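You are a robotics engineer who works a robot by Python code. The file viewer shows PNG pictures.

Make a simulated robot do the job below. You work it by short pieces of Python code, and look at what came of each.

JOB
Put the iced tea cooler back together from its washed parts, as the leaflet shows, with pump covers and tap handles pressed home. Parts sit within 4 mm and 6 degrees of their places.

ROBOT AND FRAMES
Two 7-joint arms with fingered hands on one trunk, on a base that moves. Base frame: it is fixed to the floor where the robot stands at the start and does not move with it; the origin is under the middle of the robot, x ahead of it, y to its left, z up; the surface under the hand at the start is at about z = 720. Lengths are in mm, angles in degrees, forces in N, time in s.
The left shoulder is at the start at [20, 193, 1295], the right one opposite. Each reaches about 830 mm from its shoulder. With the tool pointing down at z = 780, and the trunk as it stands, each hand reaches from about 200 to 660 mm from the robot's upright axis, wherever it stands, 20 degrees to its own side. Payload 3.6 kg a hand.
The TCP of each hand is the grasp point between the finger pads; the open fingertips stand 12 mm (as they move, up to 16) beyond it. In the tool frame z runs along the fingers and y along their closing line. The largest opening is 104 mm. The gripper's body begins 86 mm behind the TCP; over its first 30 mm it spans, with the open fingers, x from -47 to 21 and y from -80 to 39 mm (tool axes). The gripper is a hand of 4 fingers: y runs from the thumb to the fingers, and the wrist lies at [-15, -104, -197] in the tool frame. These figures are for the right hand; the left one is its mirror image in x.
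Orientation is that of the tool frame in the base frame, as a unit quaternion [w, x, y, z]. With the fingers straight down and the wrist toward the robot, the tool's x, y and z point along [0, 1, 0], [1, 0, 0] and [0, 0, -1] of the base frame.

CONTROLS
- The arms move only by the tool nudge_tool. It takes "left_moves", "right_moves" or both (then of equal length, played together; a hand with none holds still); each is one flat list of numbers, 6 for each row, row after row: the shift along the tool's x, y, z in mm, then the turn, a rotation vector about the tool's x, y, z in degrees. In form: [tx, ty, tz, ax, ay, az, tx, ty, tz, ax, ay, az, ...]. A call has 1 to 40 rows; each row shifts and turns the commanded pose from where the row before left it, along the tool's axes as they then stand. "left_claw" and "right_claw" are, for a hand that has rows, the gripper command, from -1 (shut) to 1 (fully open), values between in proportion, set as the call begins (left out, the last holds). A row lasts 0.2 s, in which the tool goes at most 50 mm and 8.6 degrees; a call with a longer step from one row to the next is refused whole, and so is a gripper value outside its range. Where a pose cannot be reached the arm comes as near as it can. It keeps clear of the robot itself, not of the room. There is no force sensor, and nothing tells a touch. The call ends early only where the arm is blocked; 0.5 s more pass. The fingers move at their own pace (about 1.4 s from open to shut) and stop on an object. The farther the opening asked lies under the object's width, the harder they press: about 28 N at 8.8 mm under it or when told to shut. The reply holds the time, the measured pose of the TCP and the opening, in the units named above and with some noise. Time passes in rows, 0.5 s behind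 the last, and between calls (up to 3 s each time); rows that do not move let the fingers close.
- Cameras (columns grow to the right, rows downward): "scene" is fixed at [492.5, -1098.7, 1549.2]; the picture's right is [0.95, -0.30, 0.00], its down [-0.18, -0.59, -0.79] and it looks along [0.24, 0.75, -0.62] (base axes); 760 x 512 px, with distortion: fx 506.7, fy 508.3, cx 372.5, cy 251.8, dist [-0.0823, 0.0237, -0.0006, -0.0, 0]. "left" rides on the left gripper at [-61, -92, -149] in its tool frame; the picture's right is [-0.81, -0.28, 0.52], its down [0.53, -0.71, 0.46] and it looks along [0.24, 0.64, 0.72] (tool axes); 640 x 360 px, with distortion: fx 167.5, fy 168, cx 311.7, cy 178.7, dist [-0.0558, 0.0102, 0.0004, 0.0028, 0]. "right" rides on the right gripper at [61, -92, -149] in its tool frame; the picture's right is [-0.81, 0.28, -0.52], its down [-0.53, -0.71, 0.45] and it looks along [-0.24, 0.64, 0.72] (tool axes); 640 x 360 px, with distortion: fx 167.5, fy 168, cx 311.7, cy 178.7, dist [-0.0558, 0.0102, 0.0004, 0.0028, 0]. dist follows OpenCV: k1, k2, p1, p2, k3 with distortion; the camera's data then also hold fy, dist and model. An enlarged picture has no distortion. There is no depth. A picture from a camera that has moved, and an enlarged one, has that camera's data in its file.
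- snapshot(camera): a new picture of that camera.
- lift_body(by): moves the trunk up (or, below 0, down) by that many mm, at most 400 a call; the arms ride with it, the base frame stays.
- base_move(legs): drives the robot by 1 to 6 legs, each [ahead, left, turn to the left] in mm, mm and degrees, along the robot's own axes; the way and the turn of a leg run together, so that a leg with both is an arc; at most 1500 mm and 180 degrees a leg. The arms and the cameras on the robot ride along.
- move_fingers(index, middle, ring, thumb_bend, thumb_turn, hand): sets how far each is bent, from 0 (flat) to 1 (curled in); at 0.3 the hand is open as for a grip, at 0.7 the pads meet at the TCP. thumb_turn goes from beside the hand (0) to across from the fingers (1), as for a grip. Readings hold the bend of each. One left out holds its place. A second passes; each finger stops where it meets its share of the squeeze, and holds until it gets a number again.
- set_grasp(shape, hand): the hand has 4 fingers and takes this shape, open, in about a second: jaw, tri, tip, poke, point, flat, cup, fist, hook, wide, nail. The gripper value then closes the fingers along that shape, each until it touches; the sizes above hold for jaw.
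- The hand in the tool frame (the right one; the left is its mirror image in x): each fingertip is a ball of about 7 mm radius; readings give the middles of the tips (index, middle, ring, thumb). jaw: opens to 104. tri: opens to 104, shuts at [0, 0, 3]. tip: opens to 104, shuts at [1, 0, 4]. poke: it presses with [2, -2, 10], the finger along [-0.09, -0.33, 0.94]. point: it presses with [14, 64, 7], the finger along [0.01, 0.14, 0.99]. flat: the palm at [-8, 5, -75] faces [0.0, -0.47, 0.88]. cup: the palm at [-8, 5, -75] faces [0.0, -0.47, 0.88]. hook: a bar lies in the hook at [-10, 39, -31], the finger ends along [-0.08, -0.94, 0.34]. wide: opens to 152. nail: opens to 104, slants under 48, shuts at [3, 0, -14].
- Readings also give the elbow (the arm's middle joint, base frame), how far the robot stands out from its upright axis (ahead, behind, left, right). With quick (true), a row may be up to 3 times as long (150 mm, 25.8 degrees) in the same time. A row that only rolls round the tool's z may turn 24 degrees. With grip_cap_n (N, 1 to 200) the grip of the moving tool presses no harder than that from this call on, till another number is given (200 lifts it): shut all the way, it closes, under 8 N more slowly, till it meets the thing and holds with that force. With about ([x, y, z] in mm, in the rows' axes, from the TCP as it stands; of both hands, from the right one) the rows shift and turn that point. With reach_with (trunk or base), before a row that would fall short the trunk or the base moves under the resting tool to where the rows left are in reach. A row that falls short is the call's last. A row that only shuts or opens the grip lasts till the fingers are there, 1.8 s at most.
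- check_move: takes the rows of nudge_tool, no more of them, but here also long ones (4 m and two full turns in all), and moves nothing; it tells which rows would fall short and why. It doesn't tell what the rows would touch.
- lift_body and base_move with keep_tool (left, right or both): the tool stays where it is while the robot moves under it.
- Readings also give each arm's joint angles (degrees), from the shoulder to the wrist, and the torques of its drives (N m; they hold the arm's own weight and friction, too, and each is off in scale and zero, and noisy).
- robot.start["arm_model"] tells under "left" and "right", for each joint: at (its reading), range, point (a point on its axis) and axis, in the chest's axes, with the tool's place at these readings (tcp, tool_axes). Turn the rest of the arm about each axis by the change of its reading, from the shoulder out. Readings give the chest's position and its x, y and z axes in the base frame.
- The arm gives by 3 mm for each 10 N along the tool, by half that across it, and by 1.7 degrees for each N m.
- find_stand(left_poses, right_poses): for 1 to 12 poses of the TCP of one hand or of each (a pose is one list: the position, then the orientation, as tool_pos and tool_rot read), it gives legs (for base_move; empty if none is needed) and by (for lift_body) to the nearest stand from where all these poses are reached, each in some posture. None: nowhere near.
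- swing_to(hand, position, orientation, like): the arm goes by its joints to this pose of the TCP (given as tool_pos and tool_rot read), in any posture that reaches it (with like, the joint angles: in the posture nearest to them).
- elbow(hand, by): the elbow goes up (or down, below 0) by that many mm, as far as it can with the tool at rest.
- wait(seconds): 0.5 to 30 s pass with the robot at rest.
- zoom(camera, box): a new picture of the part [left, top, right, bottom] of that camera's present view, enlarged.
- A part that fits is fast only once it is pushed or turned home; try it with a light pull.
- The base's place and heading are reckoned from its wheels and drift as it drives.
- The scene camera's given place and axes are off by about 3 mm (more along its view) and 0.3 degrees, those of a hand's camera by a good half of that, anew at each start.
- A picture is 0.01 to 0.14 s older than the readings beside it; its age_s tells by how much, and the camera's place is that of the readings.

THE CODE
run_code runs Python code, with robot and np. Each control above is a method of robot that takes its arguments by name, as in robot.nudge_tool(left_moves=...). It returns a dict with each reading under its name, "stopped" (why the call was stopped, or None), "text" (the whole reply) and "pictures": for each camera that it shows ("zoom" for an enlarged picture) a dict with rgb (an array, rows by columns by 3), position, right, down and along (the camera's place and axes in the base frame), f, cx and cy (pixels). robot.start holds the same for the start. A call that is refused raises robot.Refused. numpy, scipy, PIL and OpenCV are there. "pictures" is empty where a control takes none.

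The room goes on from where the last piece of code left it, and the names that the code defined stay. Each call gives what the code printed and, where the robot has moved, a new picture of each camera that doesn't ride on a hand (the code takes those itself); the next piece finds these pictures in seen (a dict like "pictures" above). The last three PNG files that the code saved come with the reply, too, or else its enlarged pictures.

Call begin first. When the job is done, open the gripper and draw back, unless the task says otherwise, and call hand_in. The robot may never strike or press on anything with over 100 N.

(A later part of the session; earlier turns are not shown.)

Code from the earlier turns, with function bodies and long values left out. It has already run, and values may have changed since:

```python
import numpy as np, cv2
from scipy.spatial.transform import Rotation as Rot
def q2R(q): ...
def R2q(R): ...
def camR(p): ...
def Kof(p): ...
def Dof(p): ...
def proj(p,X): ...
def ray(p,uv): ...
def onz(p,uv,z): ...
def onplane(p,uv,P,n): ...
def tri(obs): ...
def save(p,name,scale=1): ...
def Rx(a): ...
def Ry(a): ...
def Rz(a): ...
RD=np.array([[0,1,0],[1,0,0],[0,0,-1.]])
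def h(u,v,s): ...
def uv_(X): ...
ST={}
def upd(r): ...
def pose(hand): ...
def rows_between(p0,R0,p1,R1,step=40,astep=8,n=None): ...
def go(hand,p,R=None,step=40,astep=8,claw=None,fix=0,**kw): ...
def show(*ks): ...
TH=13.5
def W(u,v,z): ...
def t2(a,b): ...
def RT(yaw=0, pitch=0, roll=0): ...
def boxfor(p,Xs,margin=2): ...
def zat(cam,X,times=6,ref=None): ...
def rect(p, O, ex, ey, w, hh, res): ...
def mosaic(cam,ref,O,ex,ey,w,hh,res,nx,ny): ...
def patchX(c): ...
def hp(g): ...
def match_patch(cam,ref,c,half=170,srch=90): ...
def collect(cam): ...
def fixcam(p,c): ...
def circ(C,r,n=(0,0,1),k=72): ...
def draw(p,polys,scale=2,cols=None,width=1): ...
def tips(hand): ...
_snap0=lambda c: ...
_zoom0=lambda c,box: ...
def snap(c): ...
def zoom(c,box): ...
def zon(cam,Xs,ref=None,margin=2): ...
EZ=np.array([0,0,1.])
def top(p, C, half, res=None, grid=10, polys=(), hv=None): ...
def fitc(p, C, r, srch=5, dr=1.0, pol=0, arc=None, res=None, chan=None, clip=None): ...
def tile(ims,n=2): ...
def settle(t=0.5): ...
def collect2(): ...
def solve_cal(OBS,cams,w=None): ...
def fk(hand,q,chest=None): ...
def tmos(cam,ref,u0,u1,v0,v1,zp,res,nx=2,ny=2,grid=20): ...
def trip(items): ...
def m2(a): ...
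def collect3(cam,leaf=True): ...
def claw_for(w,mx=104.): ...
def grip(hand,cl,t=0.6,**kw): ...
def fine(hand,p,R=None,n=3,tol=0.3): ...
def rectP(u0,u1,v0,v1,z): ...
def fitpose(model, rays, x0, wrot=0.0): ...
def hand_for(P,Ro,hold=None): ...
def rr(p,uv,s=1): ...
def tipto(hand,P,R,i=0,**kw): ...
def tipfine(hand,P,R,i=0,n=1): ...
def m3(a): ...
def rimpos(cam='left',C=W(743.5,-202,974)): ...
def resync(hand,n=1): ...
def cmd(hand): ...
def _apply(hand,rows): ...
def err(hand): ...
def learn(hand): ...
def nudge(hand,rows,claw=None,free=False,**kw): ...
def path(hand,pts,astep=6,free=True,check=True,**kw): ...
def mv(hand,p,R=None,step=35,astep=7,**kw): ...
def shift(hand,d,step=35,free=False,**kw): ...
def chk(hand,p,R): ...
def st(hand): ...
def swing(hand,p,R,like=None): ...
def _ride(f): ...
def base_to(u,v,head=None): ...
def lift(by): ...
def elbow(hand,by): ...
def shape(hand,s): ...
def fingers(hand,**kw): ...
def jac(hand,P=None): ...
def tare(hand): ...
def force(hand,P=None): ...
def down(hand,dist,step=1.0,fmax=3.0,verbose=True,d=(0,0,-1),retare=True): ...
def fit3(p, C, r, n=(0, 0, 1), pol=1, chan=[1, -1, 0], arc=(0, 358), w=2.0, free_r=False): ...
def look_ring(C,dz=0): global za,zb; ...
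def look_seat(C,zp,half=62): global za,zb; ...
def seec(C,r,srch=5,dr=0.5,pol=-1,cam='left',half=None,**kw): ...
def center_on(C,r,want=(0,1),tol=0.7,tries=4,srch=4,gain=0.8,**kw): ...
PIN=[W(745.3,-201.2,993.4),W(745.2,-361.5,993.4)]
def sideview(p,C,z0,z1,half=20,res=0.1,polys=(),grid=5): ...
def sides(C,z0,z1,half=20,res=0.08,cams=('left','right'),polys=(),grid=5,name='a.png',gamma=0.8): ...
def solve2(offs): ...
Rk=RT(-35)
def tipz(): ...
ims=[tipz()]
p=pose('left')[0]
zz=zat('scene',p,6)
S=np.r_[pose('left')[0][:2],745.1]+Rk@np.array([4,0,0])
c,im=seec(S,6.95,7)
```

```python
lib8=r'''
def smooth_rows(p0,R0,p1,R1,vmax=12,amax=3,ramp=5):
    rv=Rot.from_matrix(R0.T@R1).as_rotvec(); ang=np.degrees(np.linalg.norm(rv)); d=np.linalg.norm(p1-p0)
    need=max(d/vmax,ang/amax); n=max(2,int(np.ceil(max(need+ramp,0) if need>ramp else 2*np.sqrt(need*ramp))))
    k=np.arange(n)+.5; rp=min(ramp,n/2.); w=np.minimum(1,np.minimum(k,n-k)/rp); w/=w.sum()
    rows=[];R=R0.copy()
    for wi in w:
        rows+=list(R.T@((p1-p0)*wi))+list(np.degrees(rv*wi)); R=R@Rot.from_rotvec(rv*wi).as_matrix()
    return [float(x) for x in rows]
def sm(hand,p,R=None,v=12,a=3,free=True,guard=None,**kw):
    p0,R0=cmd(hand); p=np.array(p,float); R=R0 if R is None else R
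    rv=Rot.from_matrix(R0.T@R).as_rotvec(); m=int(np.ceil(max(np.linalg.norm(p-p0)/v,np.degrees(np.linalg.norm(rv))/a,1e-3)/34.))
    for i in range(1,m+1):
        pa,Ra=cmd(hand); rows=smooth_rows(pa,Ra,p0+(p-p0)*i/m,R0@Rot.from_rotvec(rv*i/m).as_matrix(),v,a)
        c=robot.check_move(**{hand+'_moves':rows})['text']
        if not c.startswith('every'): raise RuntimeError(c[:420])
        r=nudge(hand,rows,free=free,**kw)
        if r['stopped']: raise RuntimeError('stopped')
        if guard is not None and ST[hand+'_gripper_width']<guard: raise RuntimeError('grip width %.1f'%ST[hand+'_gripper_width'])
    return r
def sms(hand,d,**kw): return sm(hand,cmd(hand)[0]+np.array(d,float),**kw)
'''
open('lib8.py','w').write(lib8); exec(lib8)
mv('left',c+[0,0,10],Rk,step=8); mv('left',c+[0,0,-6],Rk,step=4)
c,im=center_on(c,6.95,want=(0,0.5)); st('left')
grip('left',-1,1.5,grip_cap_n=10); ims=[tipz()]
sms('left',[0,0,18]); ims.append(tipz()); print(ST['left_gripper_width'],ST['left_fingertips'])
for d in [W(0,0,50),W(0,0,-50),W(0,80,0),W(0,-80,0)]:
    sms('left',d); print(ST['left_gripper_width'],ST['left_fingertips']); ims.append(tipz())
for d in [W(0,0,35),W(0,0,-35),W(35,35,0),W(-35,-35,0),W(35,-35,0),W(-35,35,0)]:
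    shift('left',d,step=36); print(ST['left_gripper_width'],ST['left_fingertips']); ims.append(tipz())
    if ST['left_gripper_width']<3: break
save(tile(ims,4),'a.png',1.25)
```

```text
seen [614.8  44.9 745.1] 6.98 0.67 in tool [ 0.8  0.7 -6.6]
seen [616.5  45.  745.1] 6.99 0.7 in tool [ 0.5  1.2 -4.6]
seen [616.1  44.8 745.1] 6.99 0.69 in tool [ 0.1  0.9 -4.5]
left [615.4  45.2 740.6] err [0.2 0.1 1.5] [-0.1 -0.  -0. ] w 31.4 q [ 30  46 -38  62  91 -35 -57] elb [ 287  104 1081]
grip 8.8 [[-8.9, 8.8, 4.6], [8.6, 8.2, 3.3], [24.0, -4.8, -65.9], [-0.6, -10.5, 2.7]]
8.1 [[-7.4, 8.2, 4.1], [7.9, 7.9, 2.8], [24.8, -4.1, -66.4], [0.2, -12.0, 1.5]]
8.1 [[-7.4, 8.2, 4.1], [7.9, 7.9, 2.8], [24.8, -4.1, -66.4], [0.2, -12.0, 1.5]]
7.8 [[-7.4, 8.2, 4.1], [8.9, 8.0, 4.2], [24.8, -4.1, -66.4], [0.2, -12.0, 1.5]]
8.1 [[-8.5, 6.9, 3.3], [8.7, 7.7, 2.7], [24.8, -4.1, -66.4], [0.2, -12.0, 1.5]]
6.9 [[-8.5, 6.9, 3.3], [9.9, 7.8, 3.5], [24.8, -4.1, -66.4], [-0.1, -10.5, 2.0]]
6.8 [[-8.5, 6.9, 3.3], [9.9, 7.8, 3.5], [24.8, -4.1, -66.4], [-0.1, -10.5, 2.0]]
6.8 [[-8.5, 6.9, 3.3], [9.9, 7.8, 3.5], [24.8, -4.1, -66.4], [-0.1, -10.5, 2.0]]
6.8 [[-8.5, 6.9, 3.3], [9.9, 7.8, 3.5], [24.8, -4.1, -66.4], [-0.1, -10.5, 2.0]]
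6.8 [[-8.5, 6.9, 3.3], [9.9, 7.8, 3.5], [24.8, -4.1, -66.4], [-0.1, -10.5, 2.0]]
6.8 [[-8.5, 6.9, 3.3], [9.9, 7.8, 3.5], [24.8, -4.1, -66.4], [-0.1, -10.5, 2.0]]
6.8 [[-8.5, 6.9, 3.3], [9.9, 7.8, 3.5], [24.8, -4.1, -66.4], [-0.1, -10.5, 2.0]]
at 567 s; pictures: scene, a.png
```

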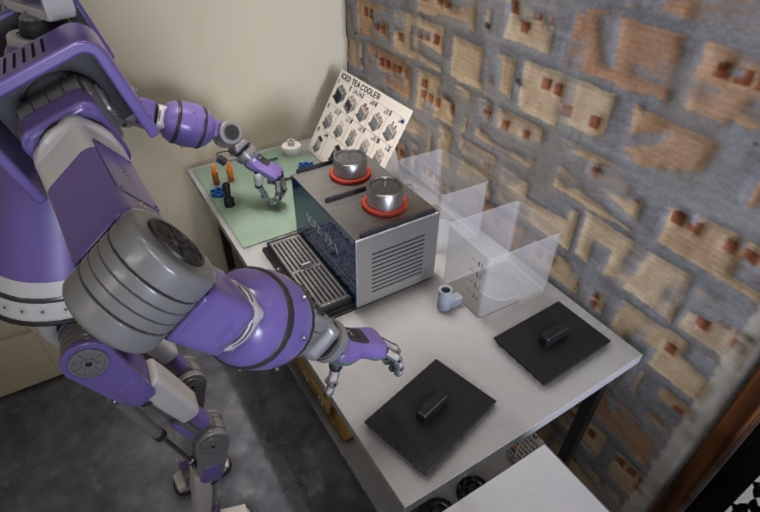

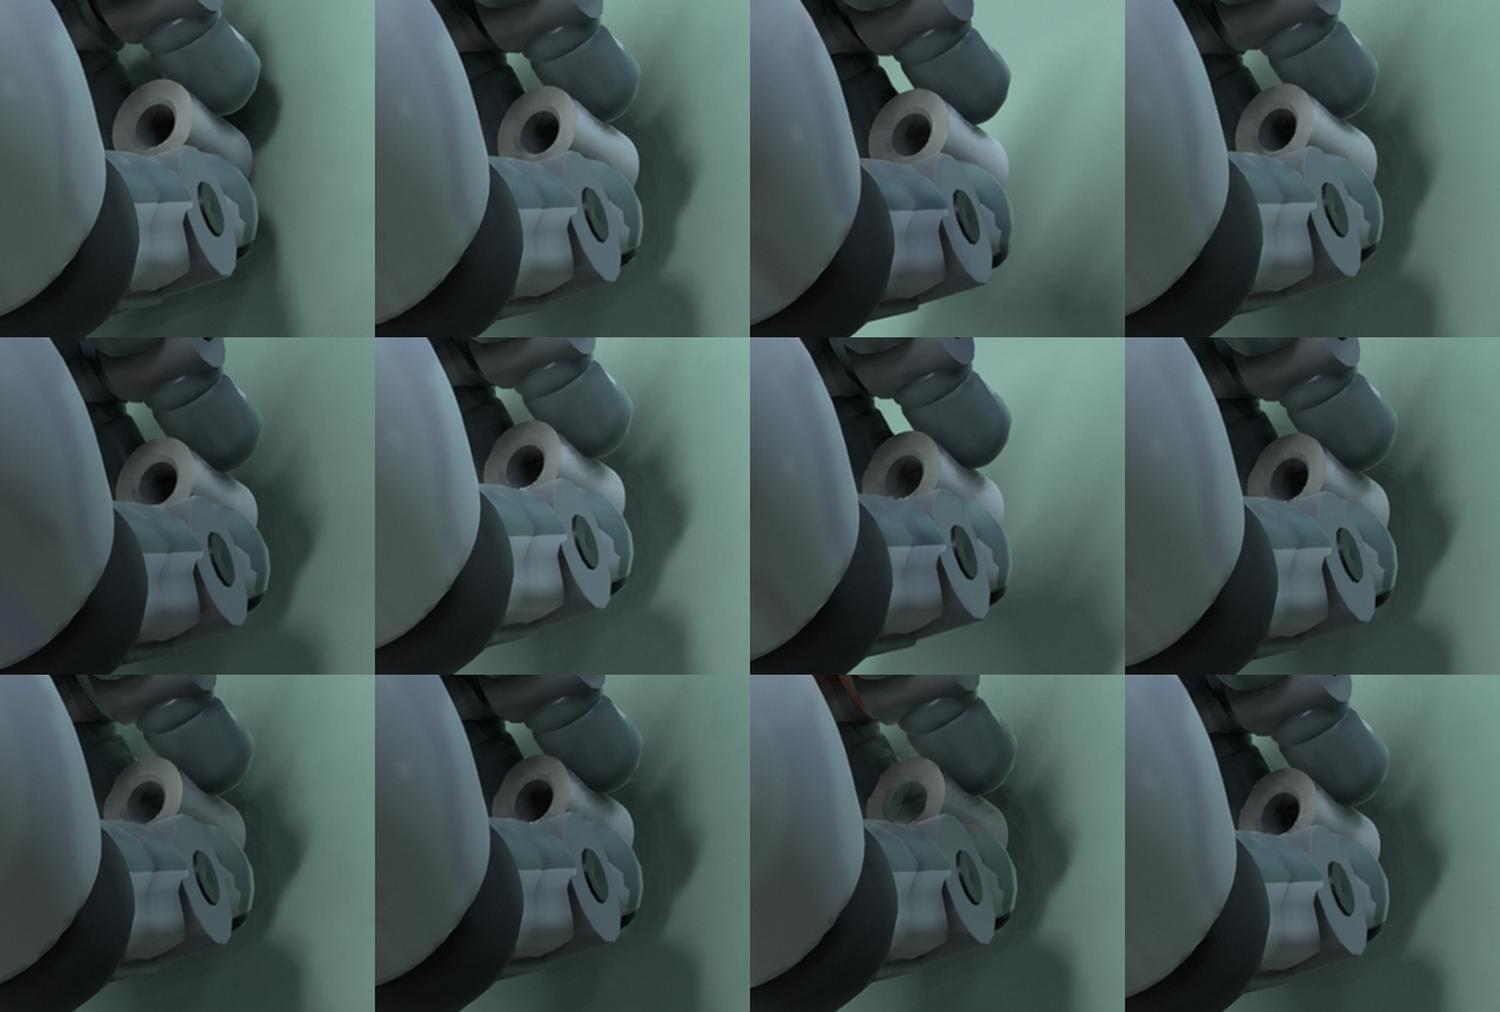

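```python
sm('left',W(660,10,1040),guard=3,v=15); sm('left',PIN[1]+[0,0,47],guard=3,v=15); sm('left',PIN[1]+[0,0,24],v=5); st('left'); print(ST['left_fingertips'])
sides(PIN[1],965,1035,cams=('left','scene'))
```

```text
left [ 746.1 -360.5 1018.3] err [0.9 0.9 0.8] [ 0.1 -0.1  0.1] w 6.8 q [ 73  10 -58  75  44 -69  17] elb [ 476  -79 1155]
[[-8.5, 6.9, 3.3], [9.4, 8.3, 3.7], [24.8, -4.1, -66.4], [-0.1, -10.5, 2.0]]
at 581 s; pictures: scene, a.png
```

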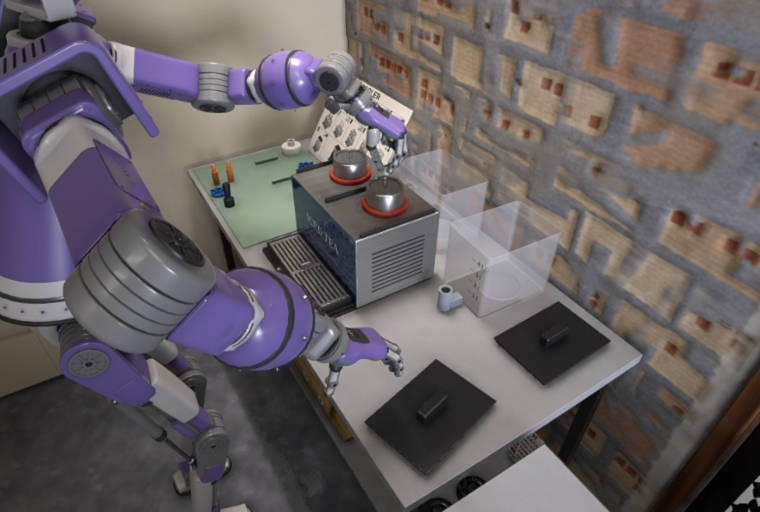

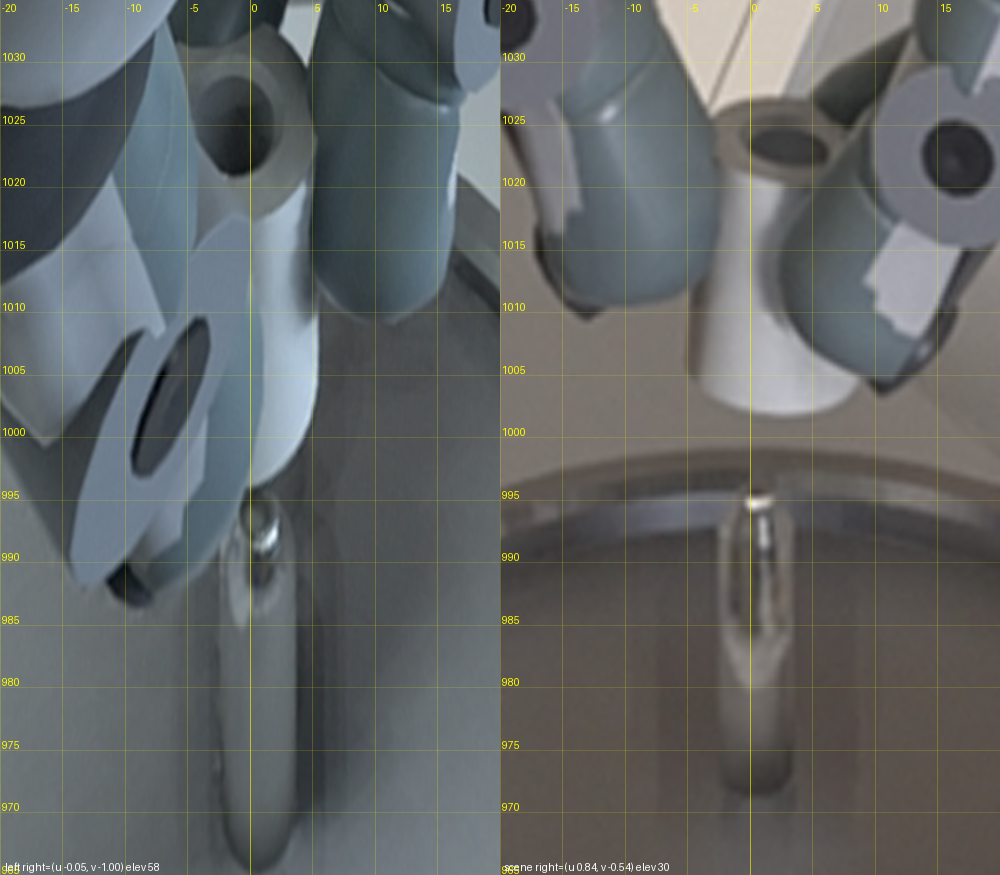

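```python
def correct(hand,P,d_bottom,tilt=(0,0,0),dz=0,v=2):
    # P: point on the part to turn about; d_bottom: its offset from the target; tilt: lean of its axis (horizontal part of the unit axis)
    p,R=cmd(hand); a=np.array([tilt[0],tilt[1],1.]); a/=np.linalg.norm(a); D=Rot.from_rotvec(np.cross(a,EZ)).as_matrix()
    P=np.array(P,float); sm(hand,P+D@(p-P)-np.array(d_bottom)+[0,0,dz],D@R,v=v,a=1,free=False)
d=solve2({'left':-2.2,'scene':1.5}); t=solve2({'left':0.2,'scene':1.4})/19; print(uv_(d),uv_(t)*57)
correct('left',PIN[1]+d+[0,0,9],d,t*0.9,-5)
sides(PIN[1],965,1035,cams=('left','scene'))
```

```text
[3.1 2.  0. ] [ 4.4 -0.8  0. ]
at 584 s; pictures: scene, a.png
```

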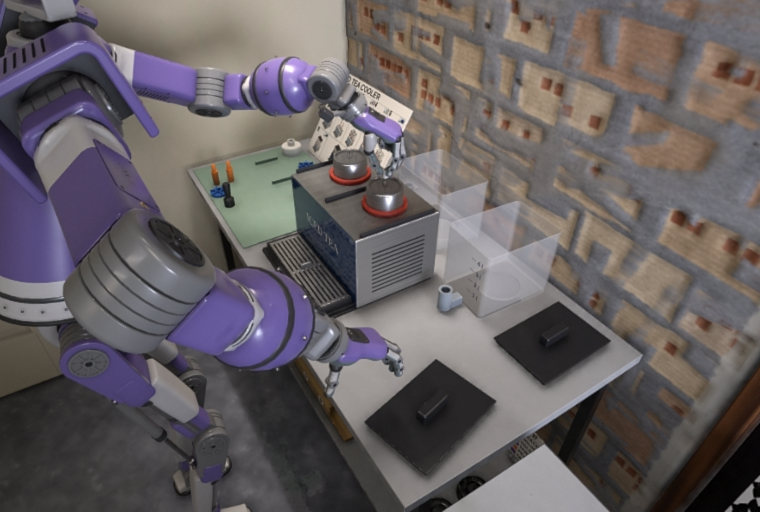

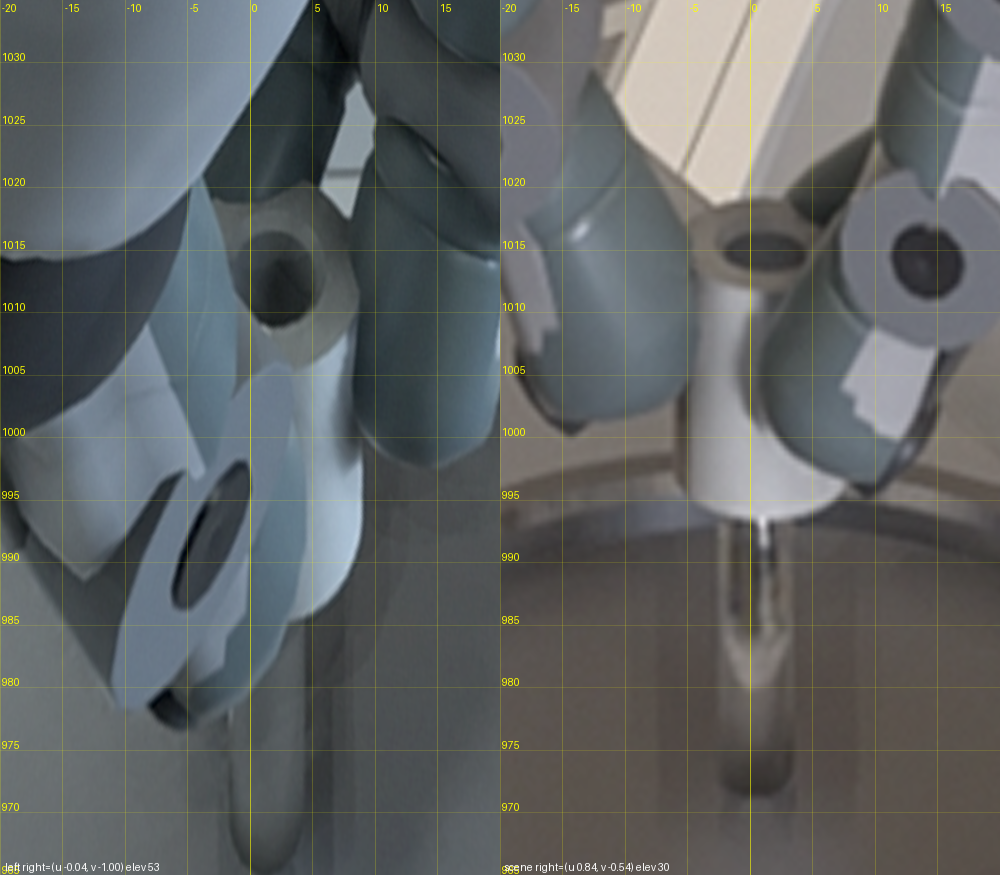

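```python
down('left',22,2,3)
sides(PIN[1],960,1030,cams=('left','scene'))
```

```text
cmd z 1010.2 z 1011.2 err [2.6 1.  1. ] F [-0.   0.3 -0.1]
  cmd z 1008.2 z 1009.3 err [1.9 1.6 1.1] F [-0.3  0.3  0.2]
  cmd z 1006.2 z 1006.6 err [0.9 1.6 0.4] F [-0.   0.  -0.3]
  cmd z 1004.2 z 1005.4 err [1.5 1.2 1.2] F [-0.7  0.4  0.5]
  cmd z 1002.2 z 1001.6 err [ 1.1  1.  -0.6] F [-0.3  0.3  0.3]
  cmd z 1000.2 z 999.9 err [ 0.5  2.1 -0.3] F [-0.6  0.4  0.6]
  cmd z 998.2 z 997.2 err [ 1.4  1.3 -1. ] F [-0.6  0.6  0.7]
  cmd z 996.2 z 995.1 err [ 0.7  1.1 -1.1] F [-0.4  0.3  0.4]
  cmd z 994.2 z 995.6 err [2.  2.4 1.4] F [-0.3  0.4  0.4]
  cmd z 992.2 z 992.1 err [-0.2  2.7 -0.1] F [-0.1  0.7  0.6]
  cmd z 990.2 z 990.3 err [2.2 1.4 0.1] F [-0.1  0.2  0.1]
at 591 s; pictures: scene, a.png
```

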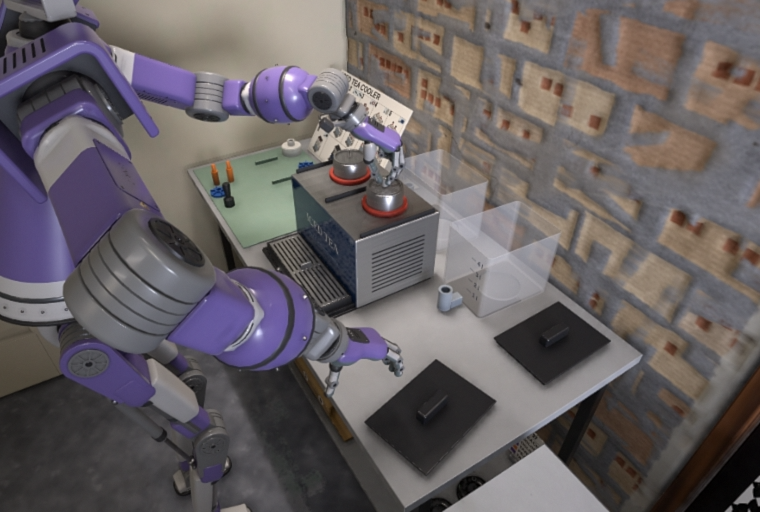

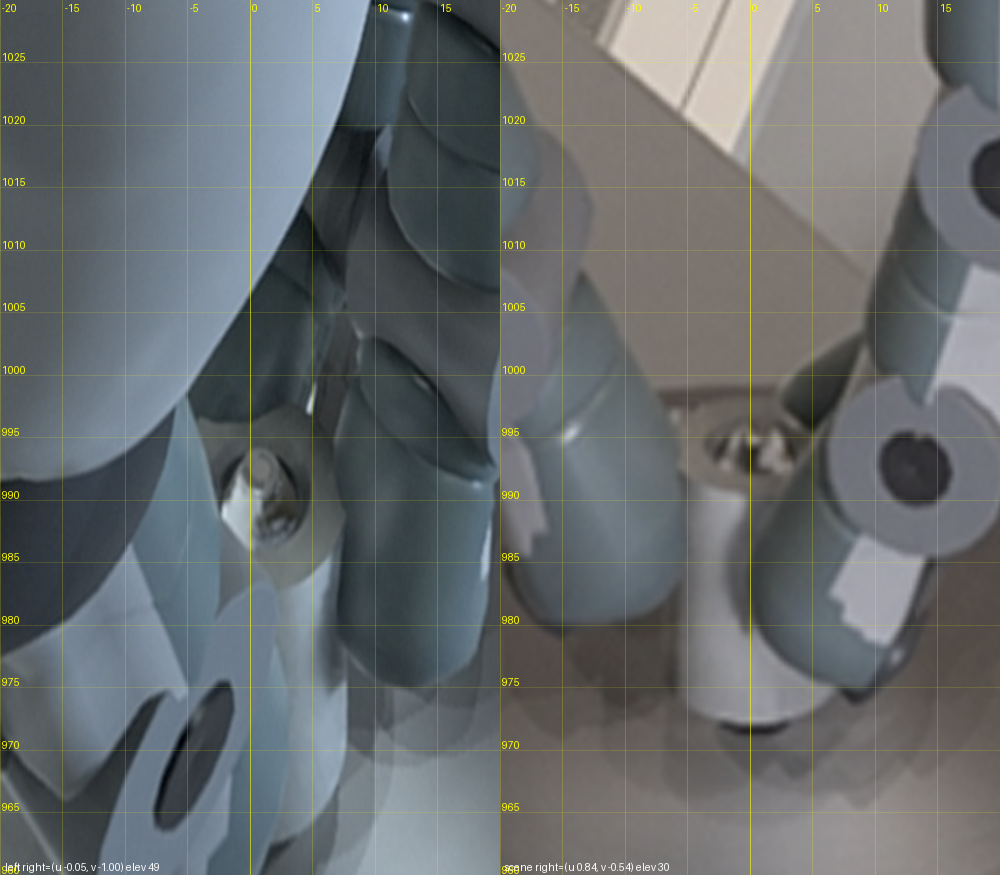

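```python
shift('left',[0,0,-1.5]); grip('left',claw_for(30),0.6); shift('left',[0,0,50],step=12)
zz=zat('scene',PIN[1],6); save(zz['rgb'][130:400,200:560],'c.png',2.5)
mv('left',W(700,-200,1050),RT(-35)); base_to(175,-140); 
mv('left',W(735,35,860),RT(-60)); settle(); st('left')
zz=zat('left',W(724,29,730),6); save(top(zz,W(724,29,730),25,grid=5),'a.png'); print(uv_(zz['position']))
```

```text
grip 30.5 [[-8.2, 22.1, 4.2], [9.1, 21.8, 3.5], [24.9, -7.0, -55.1], [-0.1, -23.1, 3.2]]
base [ 171.4 -144. ] 13.4
left [730.3  39.  863.2] err [-3.8  2.9  2.5] [0.5 0.2 0.1] w 30.5 q [ 59  29 -48  55  81 -58 -56] elb [ 412  181 1118]
[ 632.6   87.3 1014. ]
at 600 s; pictures: scene, c.png, a.png
```

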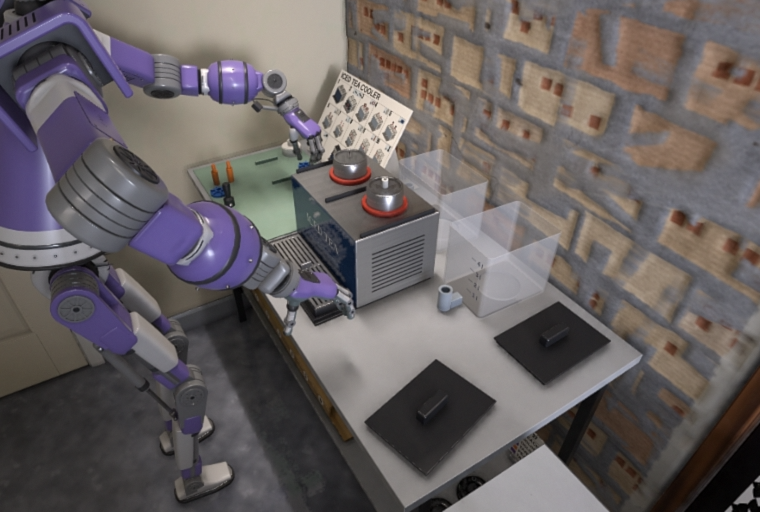

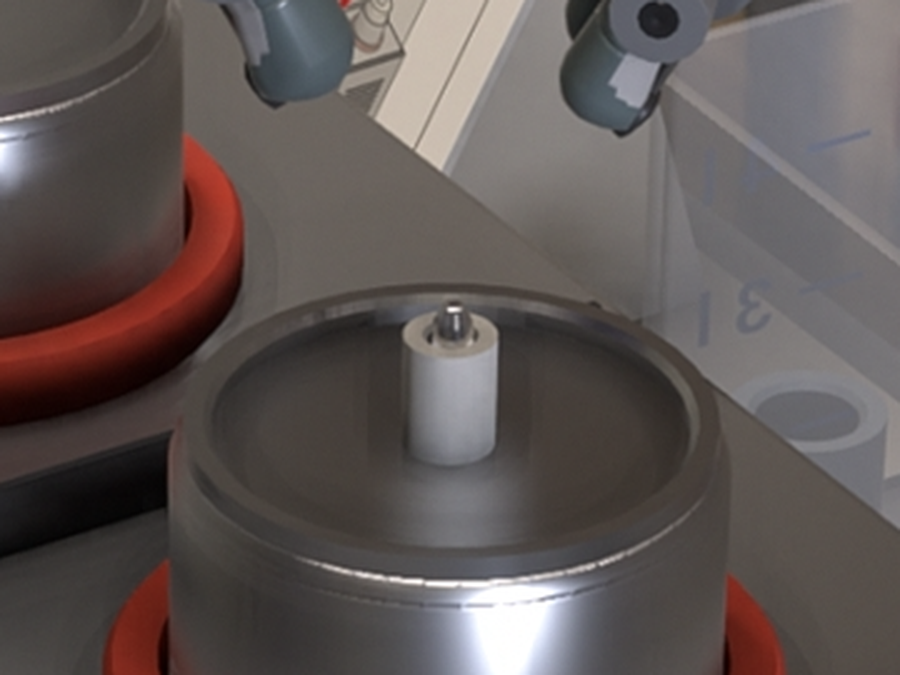

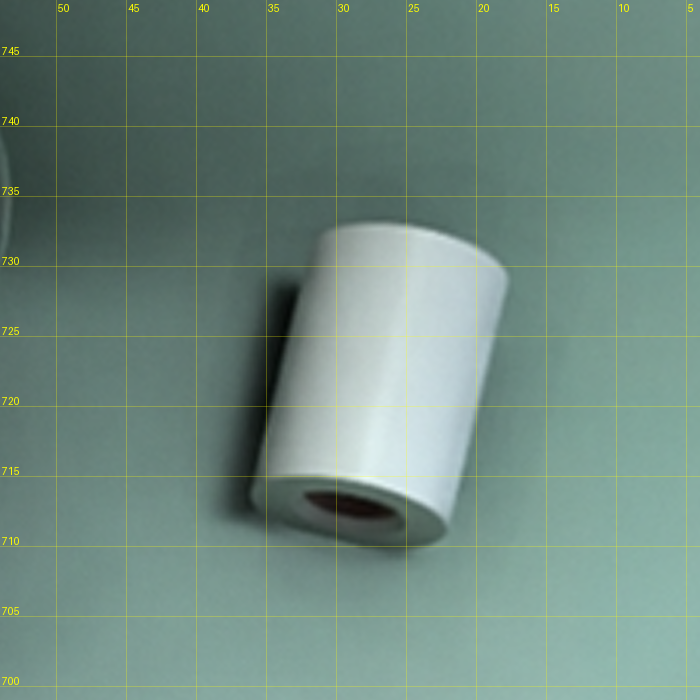

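```python
resync('left',2)
mv('left',W(640,60,860),RT(-20)); mv('left',W(630,70,790),RT(-20),step=20); settle(); st('left')
ax=W(np.cos(np.radians(-14)),np.sin(np.radians(-14)),0); C=W(712.4,29,730); zz=zat('left',C,6); print(uv_(zz['position']))
rg=np.cross(ax,EZ); im=rect(zz,C-rg*12+EZ*12,rg,-EZ,24,24,0.04)
save(tile([im,top(zz,W(722,27,730),20,40/600,5)]),'a.png')
```

```text
left [632.   69.3 786.4] err [ 1.5 -0.5 -2.8] [-0.2 -0.2 -0.2] w 30.5 q [ 32  42 -46  88  35 -40  17] elb [ 294  246 1070]
[525.   45.9 937.4]
at 604 s; pictures: scene, a.png
```

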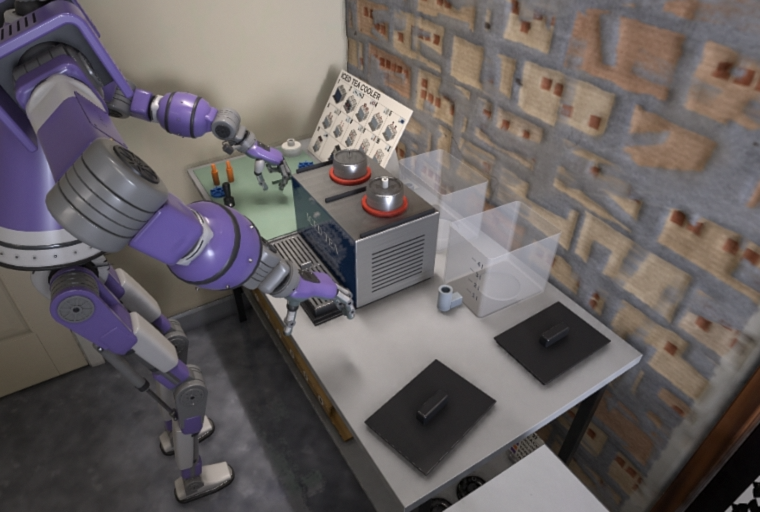

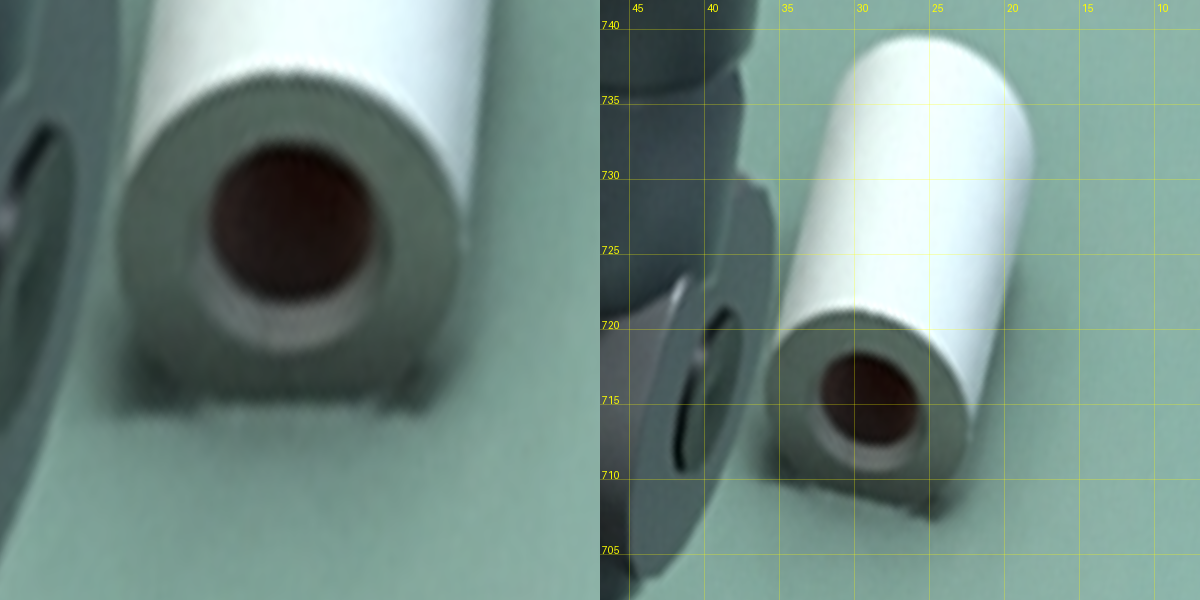

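```python
shape('left','tip'); Rk=RT(-14); C=W(722,27,732)
mv('left',W(640,40,830),Rk,claw=claw_for(36)); mv('left',C+[0,0,98],Rk); mv('left',C+[0,0,45],Rk,step=12); mv('left',C+[0,0,10],Rk,step=6); st('left')
p,R=pose('left'); zz=zat('left',C,6); save(top(zz,C,25,grid=5,polys=[circ(np.r_[p[:2],732],1),np.array([np.r_[(p+R@np.array([0,y,0]))[:2],732] for y in(-20,20)])]),'a.png')
```

```text
left [721.7  27.3 741.9] err [-0.3  0.2 -0.1] [-0.3 -0.2 -0.1] w 32.5 q [ 45  21 -46  54  33 -34  11] elb [ 368  140 1054]
at 610 s; pictures: scene, a.png
```

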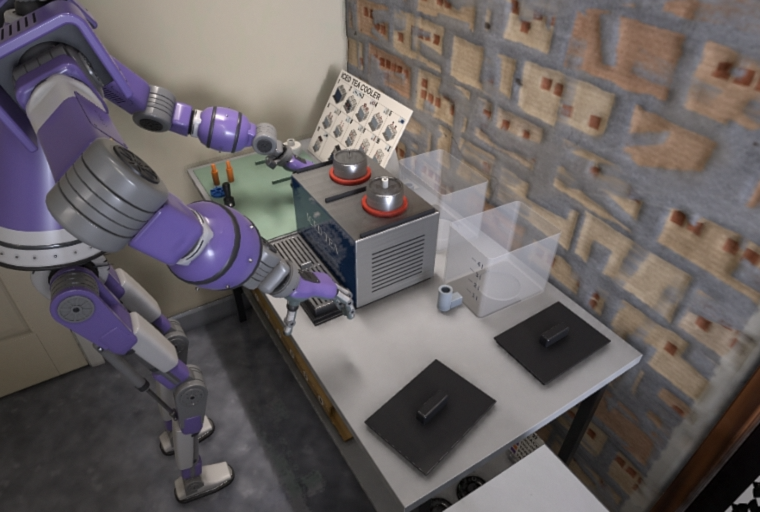

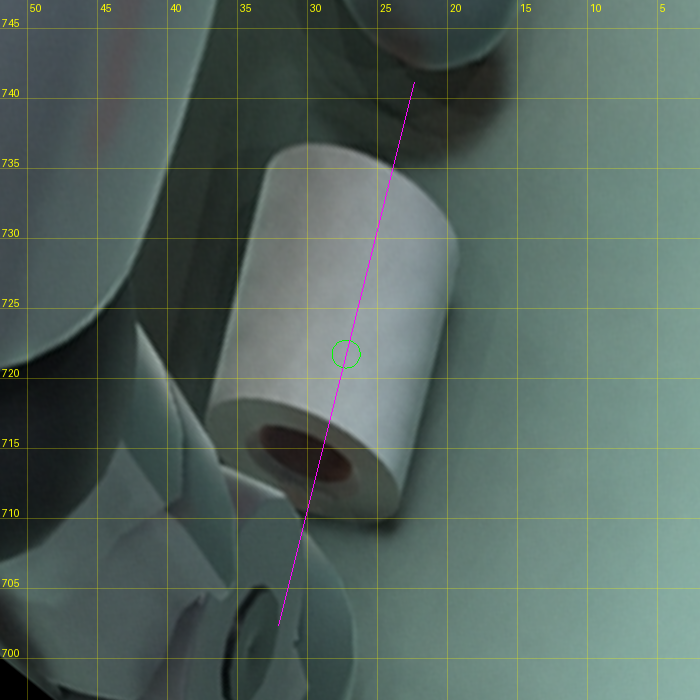

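```python
shift('left',W(0.8,1.4,-2),step=1.5); down('left',7,1.5,2.0); shift('left',[0,0,0.8])
grip('left',-1,1.3,grip_cap_n=8); ims=[tipz()]
sms('left',[0,0,12]); ims.append(tipz()); print(ST['left_gripper_width'])
sm('left',W(640,10,750),guard=10); sm('left',W(615,50,748),RT(40),guard=10); st('left'); ims.append(tipz())
sm('left',W(615,50,740),v=4); down('left',6,1.5,1.5); grip('left',claw_for(36),0.6); sms('left',[0,0,50]); 
zz=zat('left',W(615,50,732),6); ims.append(top(zz,W(615,50,732),25,50/450,5)); save(tile(ims,4),'a.png')
```

```text
cmd z 738.5 z 738.2 err [ 1.1 -1.5 -0.3] F [ 0.4 -0.4 -0.5]
  cmd z 737.0 z 737.1 err [ 1.8 -0.8  0.1] F [ 0.3 -0.1  1.1]
  cmd z 735.5 z 736.9 err [1.8 0.7 1.4] F [ 0.9 -1.   2.7]
grip 15.0 [[-1.4, 9.7, 3.0], [9.0, -2.4, -55.7], [25.1, -5.2, -64.7], [-0.5, -15.6, 2.4]]
15.0
left [617.   49.7 747.1] err [ 1.8 -0.2 -0.8] [-0.1 -0.1 -0.3] w 15.7 q [ 20  12 -26  83 -20 -71  71] elb [263 103 992]
  cmd z 738.5 z 739.8 err [ 0.8 -0.1  1.3] F [-0.2 -0.   0.4]
  cmd z 737.0 z 739.3 err [ 0.6 -1.8  2.3] F [-0.1 -0.3  0.1]
  cmd z 735.5 z 736.1 err [ 0.2 -0.9  0.6] F [-1.7 -0.3  2.8]
grip 34.4 [[-0.3, 24.9, 4.3], [8.5, -3.5, -47.5], [24.1, -7.3, -55.8], [0.2, -24.8, 2.8]]
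at 632 s; pictures: scene, a.png
```

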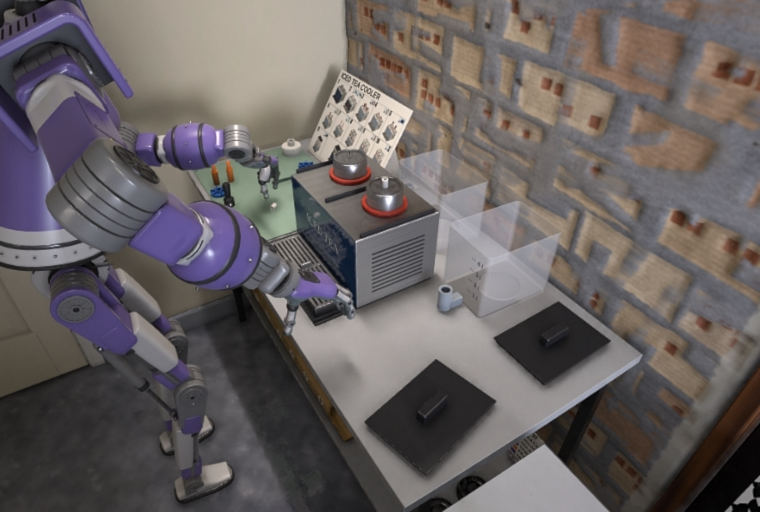

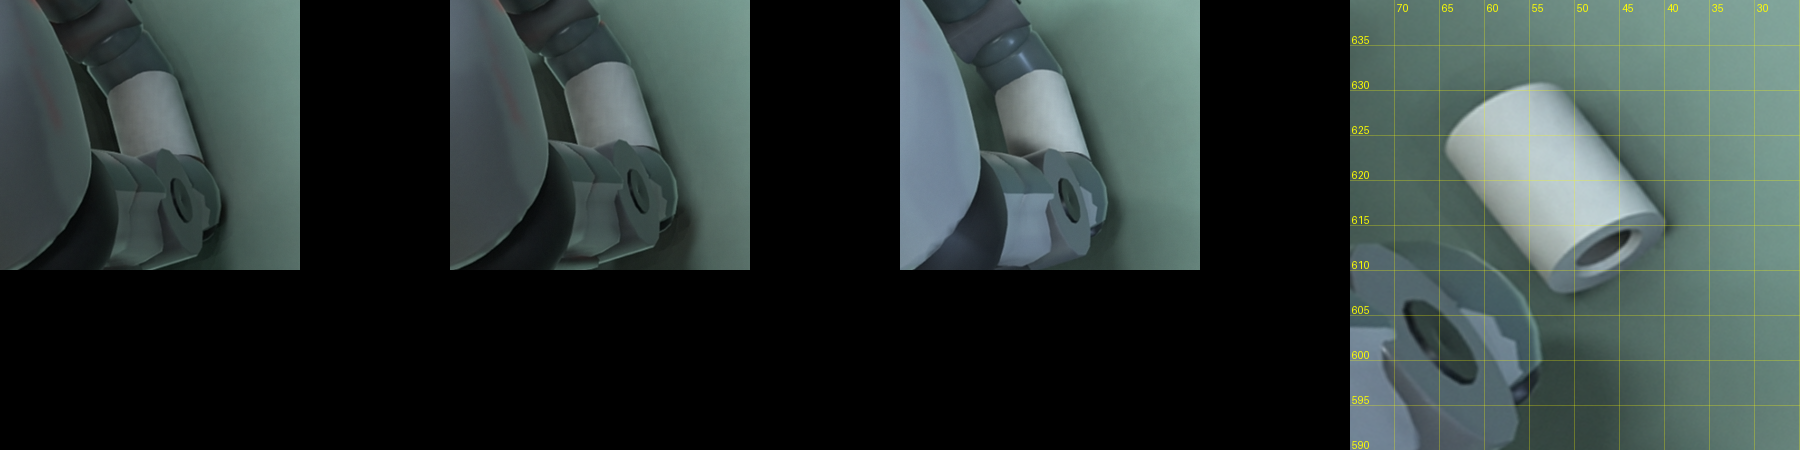

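```python
psi=37.5; C=W(619.7,52,732)
def Rlean(psi,t): return Rz(TH+psi)@Ry(t)@Rz(-90)@RD
pin_off=np.array([-0.6,-0.7,3.5])
R1=Rlean(psi,-42)
mv('left',W(620,50,860),RT(-10),claw=claw_for(30)); mv('left',W(620,50,860),RT(-52)); st('left')
mv('left',C+[0,0,90]-R1@pin_off,R1); st('left')
mv('left',C+[0,0,30]-R1@pin_off,R1,step=15); mv('left',C+[0,0,8]-R1@pin_off,R1,step=5); st('left'); print(ST['left_fingertips'][::3])
p,R=pose('left'); T=tips('left'); zz=zat('scene',C,6); save(zz['rgb'][100:400,180:580],'c.png',2.5)
zz=zat('left',C,6); axd=W(np.cos(np.radians(psi)),np.sin(np.radians(psi)),0)
save(draw(zz,[circ(C-axd*9.7,7,axd),circ(C+axd*9.7,7,axd),np.array([T[0],T[3]])-[0,0,8]],2),'a.png')
```

```text
left [619.7  49.5 860.8] err [-0.3 -0.5  0.7] [-0.1 -0.  -0.1] w 30.5 q [ 37  46 -41  93  68 -52 -29] elb [ 307  261 1097]
left [619.9  48.8 824.8] err [ 1.2 -1.3 -0.2] [-0.1  0.   0.1] w 30.5 q [ 15  37 -37 104  -5 -39 -10] elb [ 226  225 1036]
left [618.6  50.1 743.4] err [-0.  -0.2  0.4] [ 0.2 -0.3  0.1] w 30.5 q [ 14  28 -36  86 -14 -25  -8] elb [ 223  186 1011]
[[-0.3, 21.9, 4.2], [-0.1, -23.4, 3.6]]
at 640 s; pictures: scene, c.png, a.png
```

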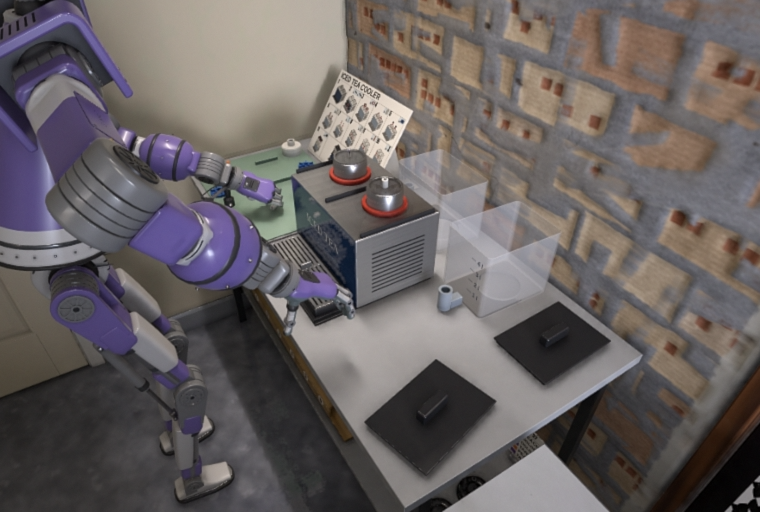

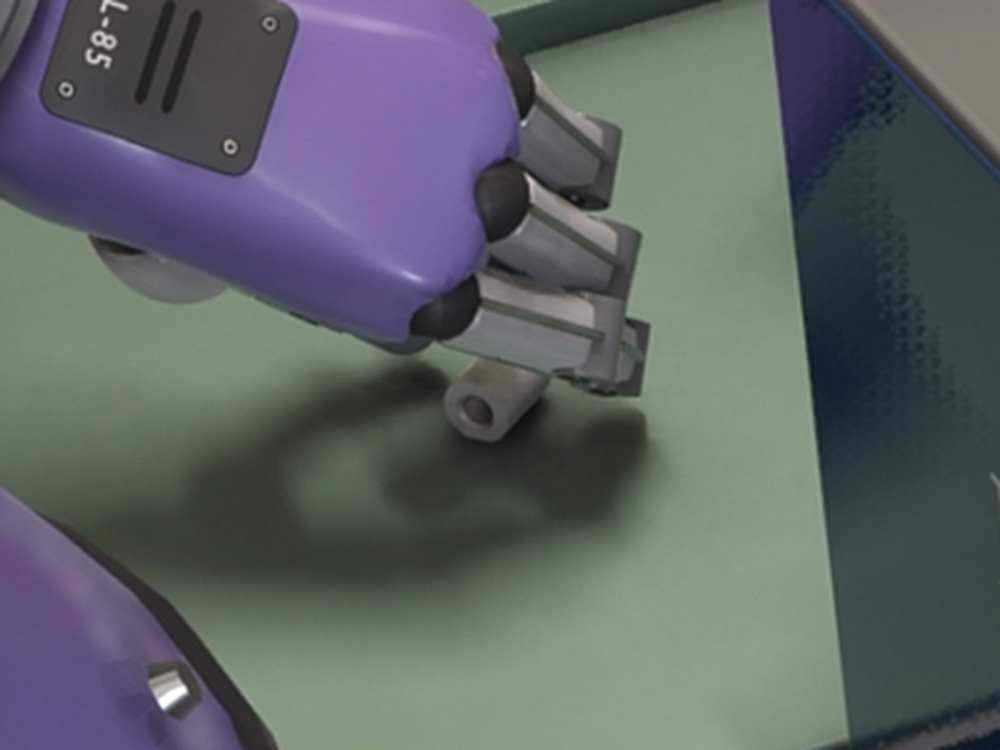

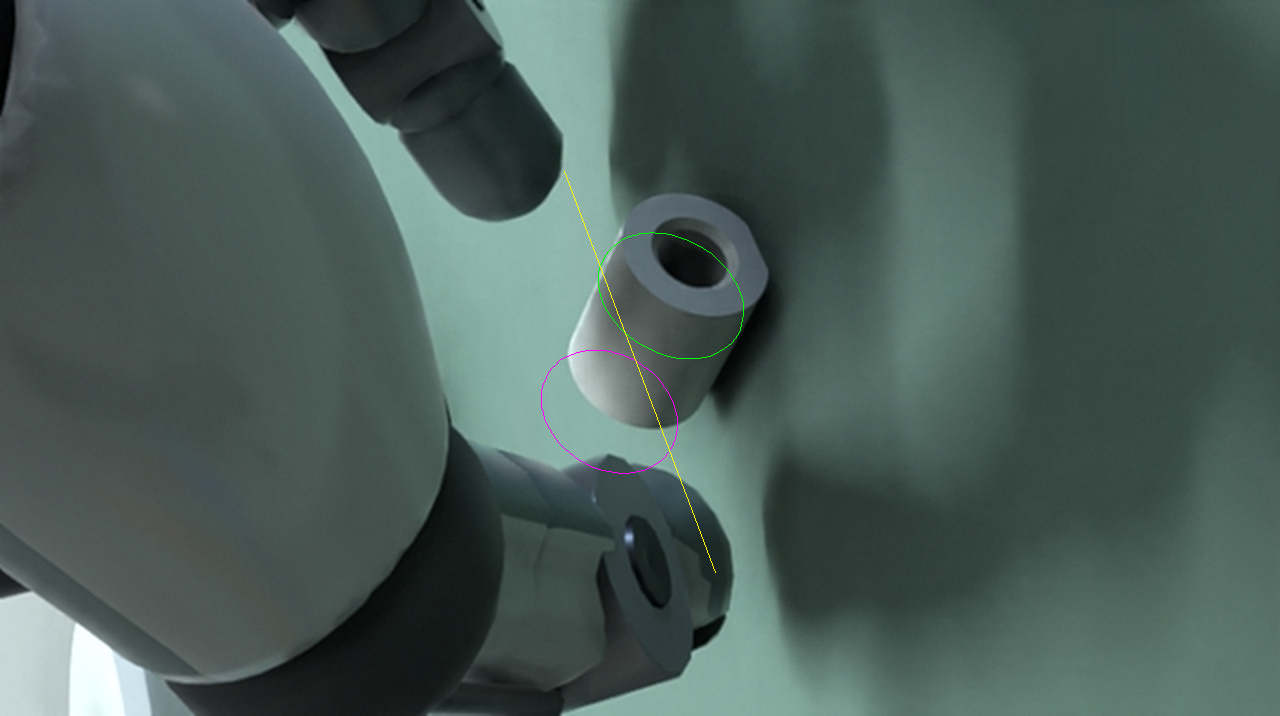

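```python
zs=zat('scene',C,6)
X,e=tri([(zz,h(695,255,2)),(zs,(477/2.5+180,408/2.5+100))]); print(uv_(X),e)
print(uv_(onz(zz,h(695,255,2),731.6)),uv_(onz(zs,(477/2.5+180,408/2.5+100),731.6)),uv_(onz(zz,h(637,366,2),731.6)),uv_(zz['position']))
print([uv_(t) for t in T[::3]])
settle(2); z2=zat('left',C,6); save(draw(z2,[circ(C-axd*9.7,7,axd),circ(C+axd*9.7,7,axd)],1.5),'a.png')
```

```text
[609.7  43.6 733.1] [2.62, 2.62]
[607.5  42.5 731.6] [612.5  50.3 731.6] [621.3  53.3 731.6] [446.9  33.5 814.8]
[array([634. ,  34.3, 740.1]), array([606.2,  70.1, 740.7])]
at 642 s; pictures: scene, a.png
```

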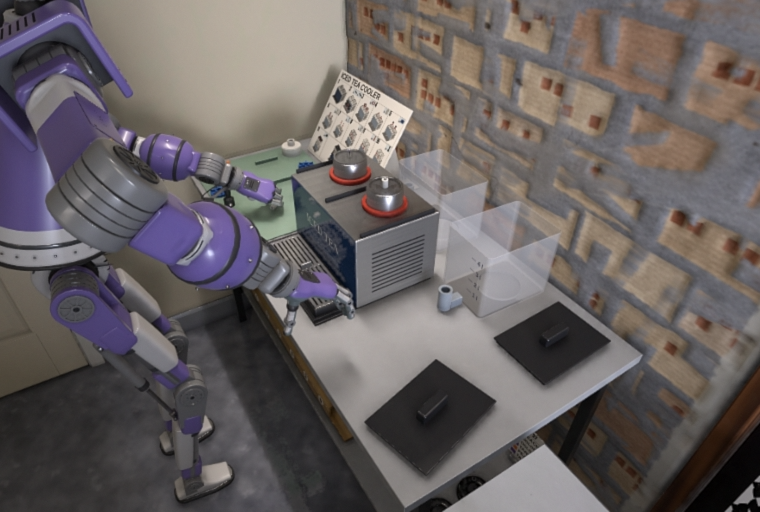

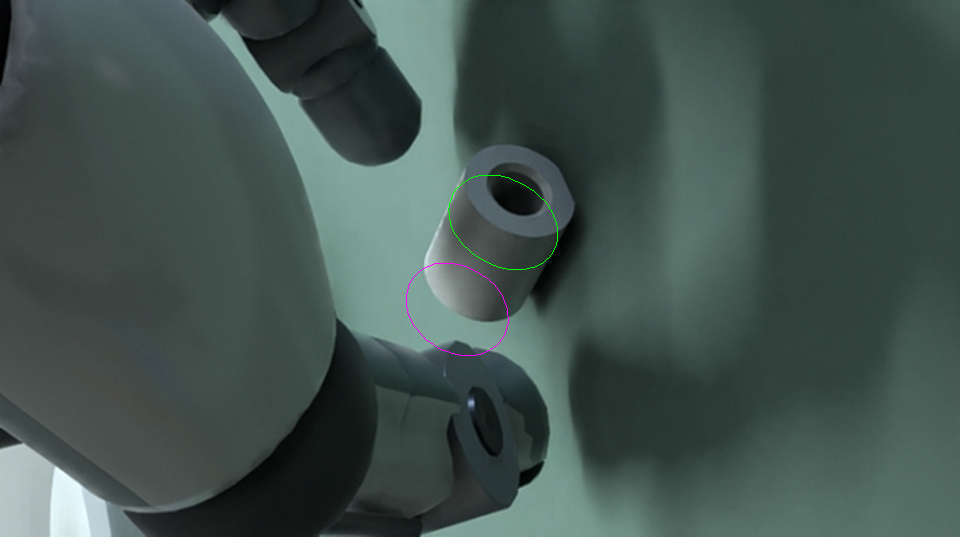

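```python
shift('left',-axd*5.5+[0,0,-3],step=2); down('left',9,1.2,2.0); st('left')
p,R=cmd('left'); p,R=pose('left'); mid=p+R@pin_off; z2=zat('left',mid,6)
save(draw(z2,[circ(mid-axd*9.7,7,axd),circ(mid+axd*9.7,7,axd),np.array([mid-R[:,1]*20,mid+R[:,1]*20])],2),'a.png'); print(uv_(mid))
zz=zat('scene',C,6); save(zz['rgb'][130:370,230:530],'c.png',3)
```

```text
cmd z 738.8 z 738.4 err [-0.1 -0.7 -0.4] F [-1. -0.  1.]
  cmd z 737.6 z 737.4 err [ 0.2  1.2 -0.2] F [-0.6 -0.   0.7]
  cmd z 736.4 z 735.7 err [-0.9 -0.7 -0.7] F [ 1.3 -0.5 -0.2]
  cmd z 735.2 z 736.1 err [ 0.8 -0.7  0.9] F [ 0.8 -0.1  1.8]
  cmd z 734.0 z 735.9 err [ 0.8 -1.2  1.9] F [0.8 0.4 3.9]
left [615.1  45.7 735.9] err [ 0.8 -1.2  1.9] [ 0.3 -0.3 -0.1] w 29.1 q [ 13  27 -35  85 -16 -24  -8] elb [ 221  176 1009]
[616.2  47.4 732.9]
at 646 s; pictures: scene, a.png, c.png
```

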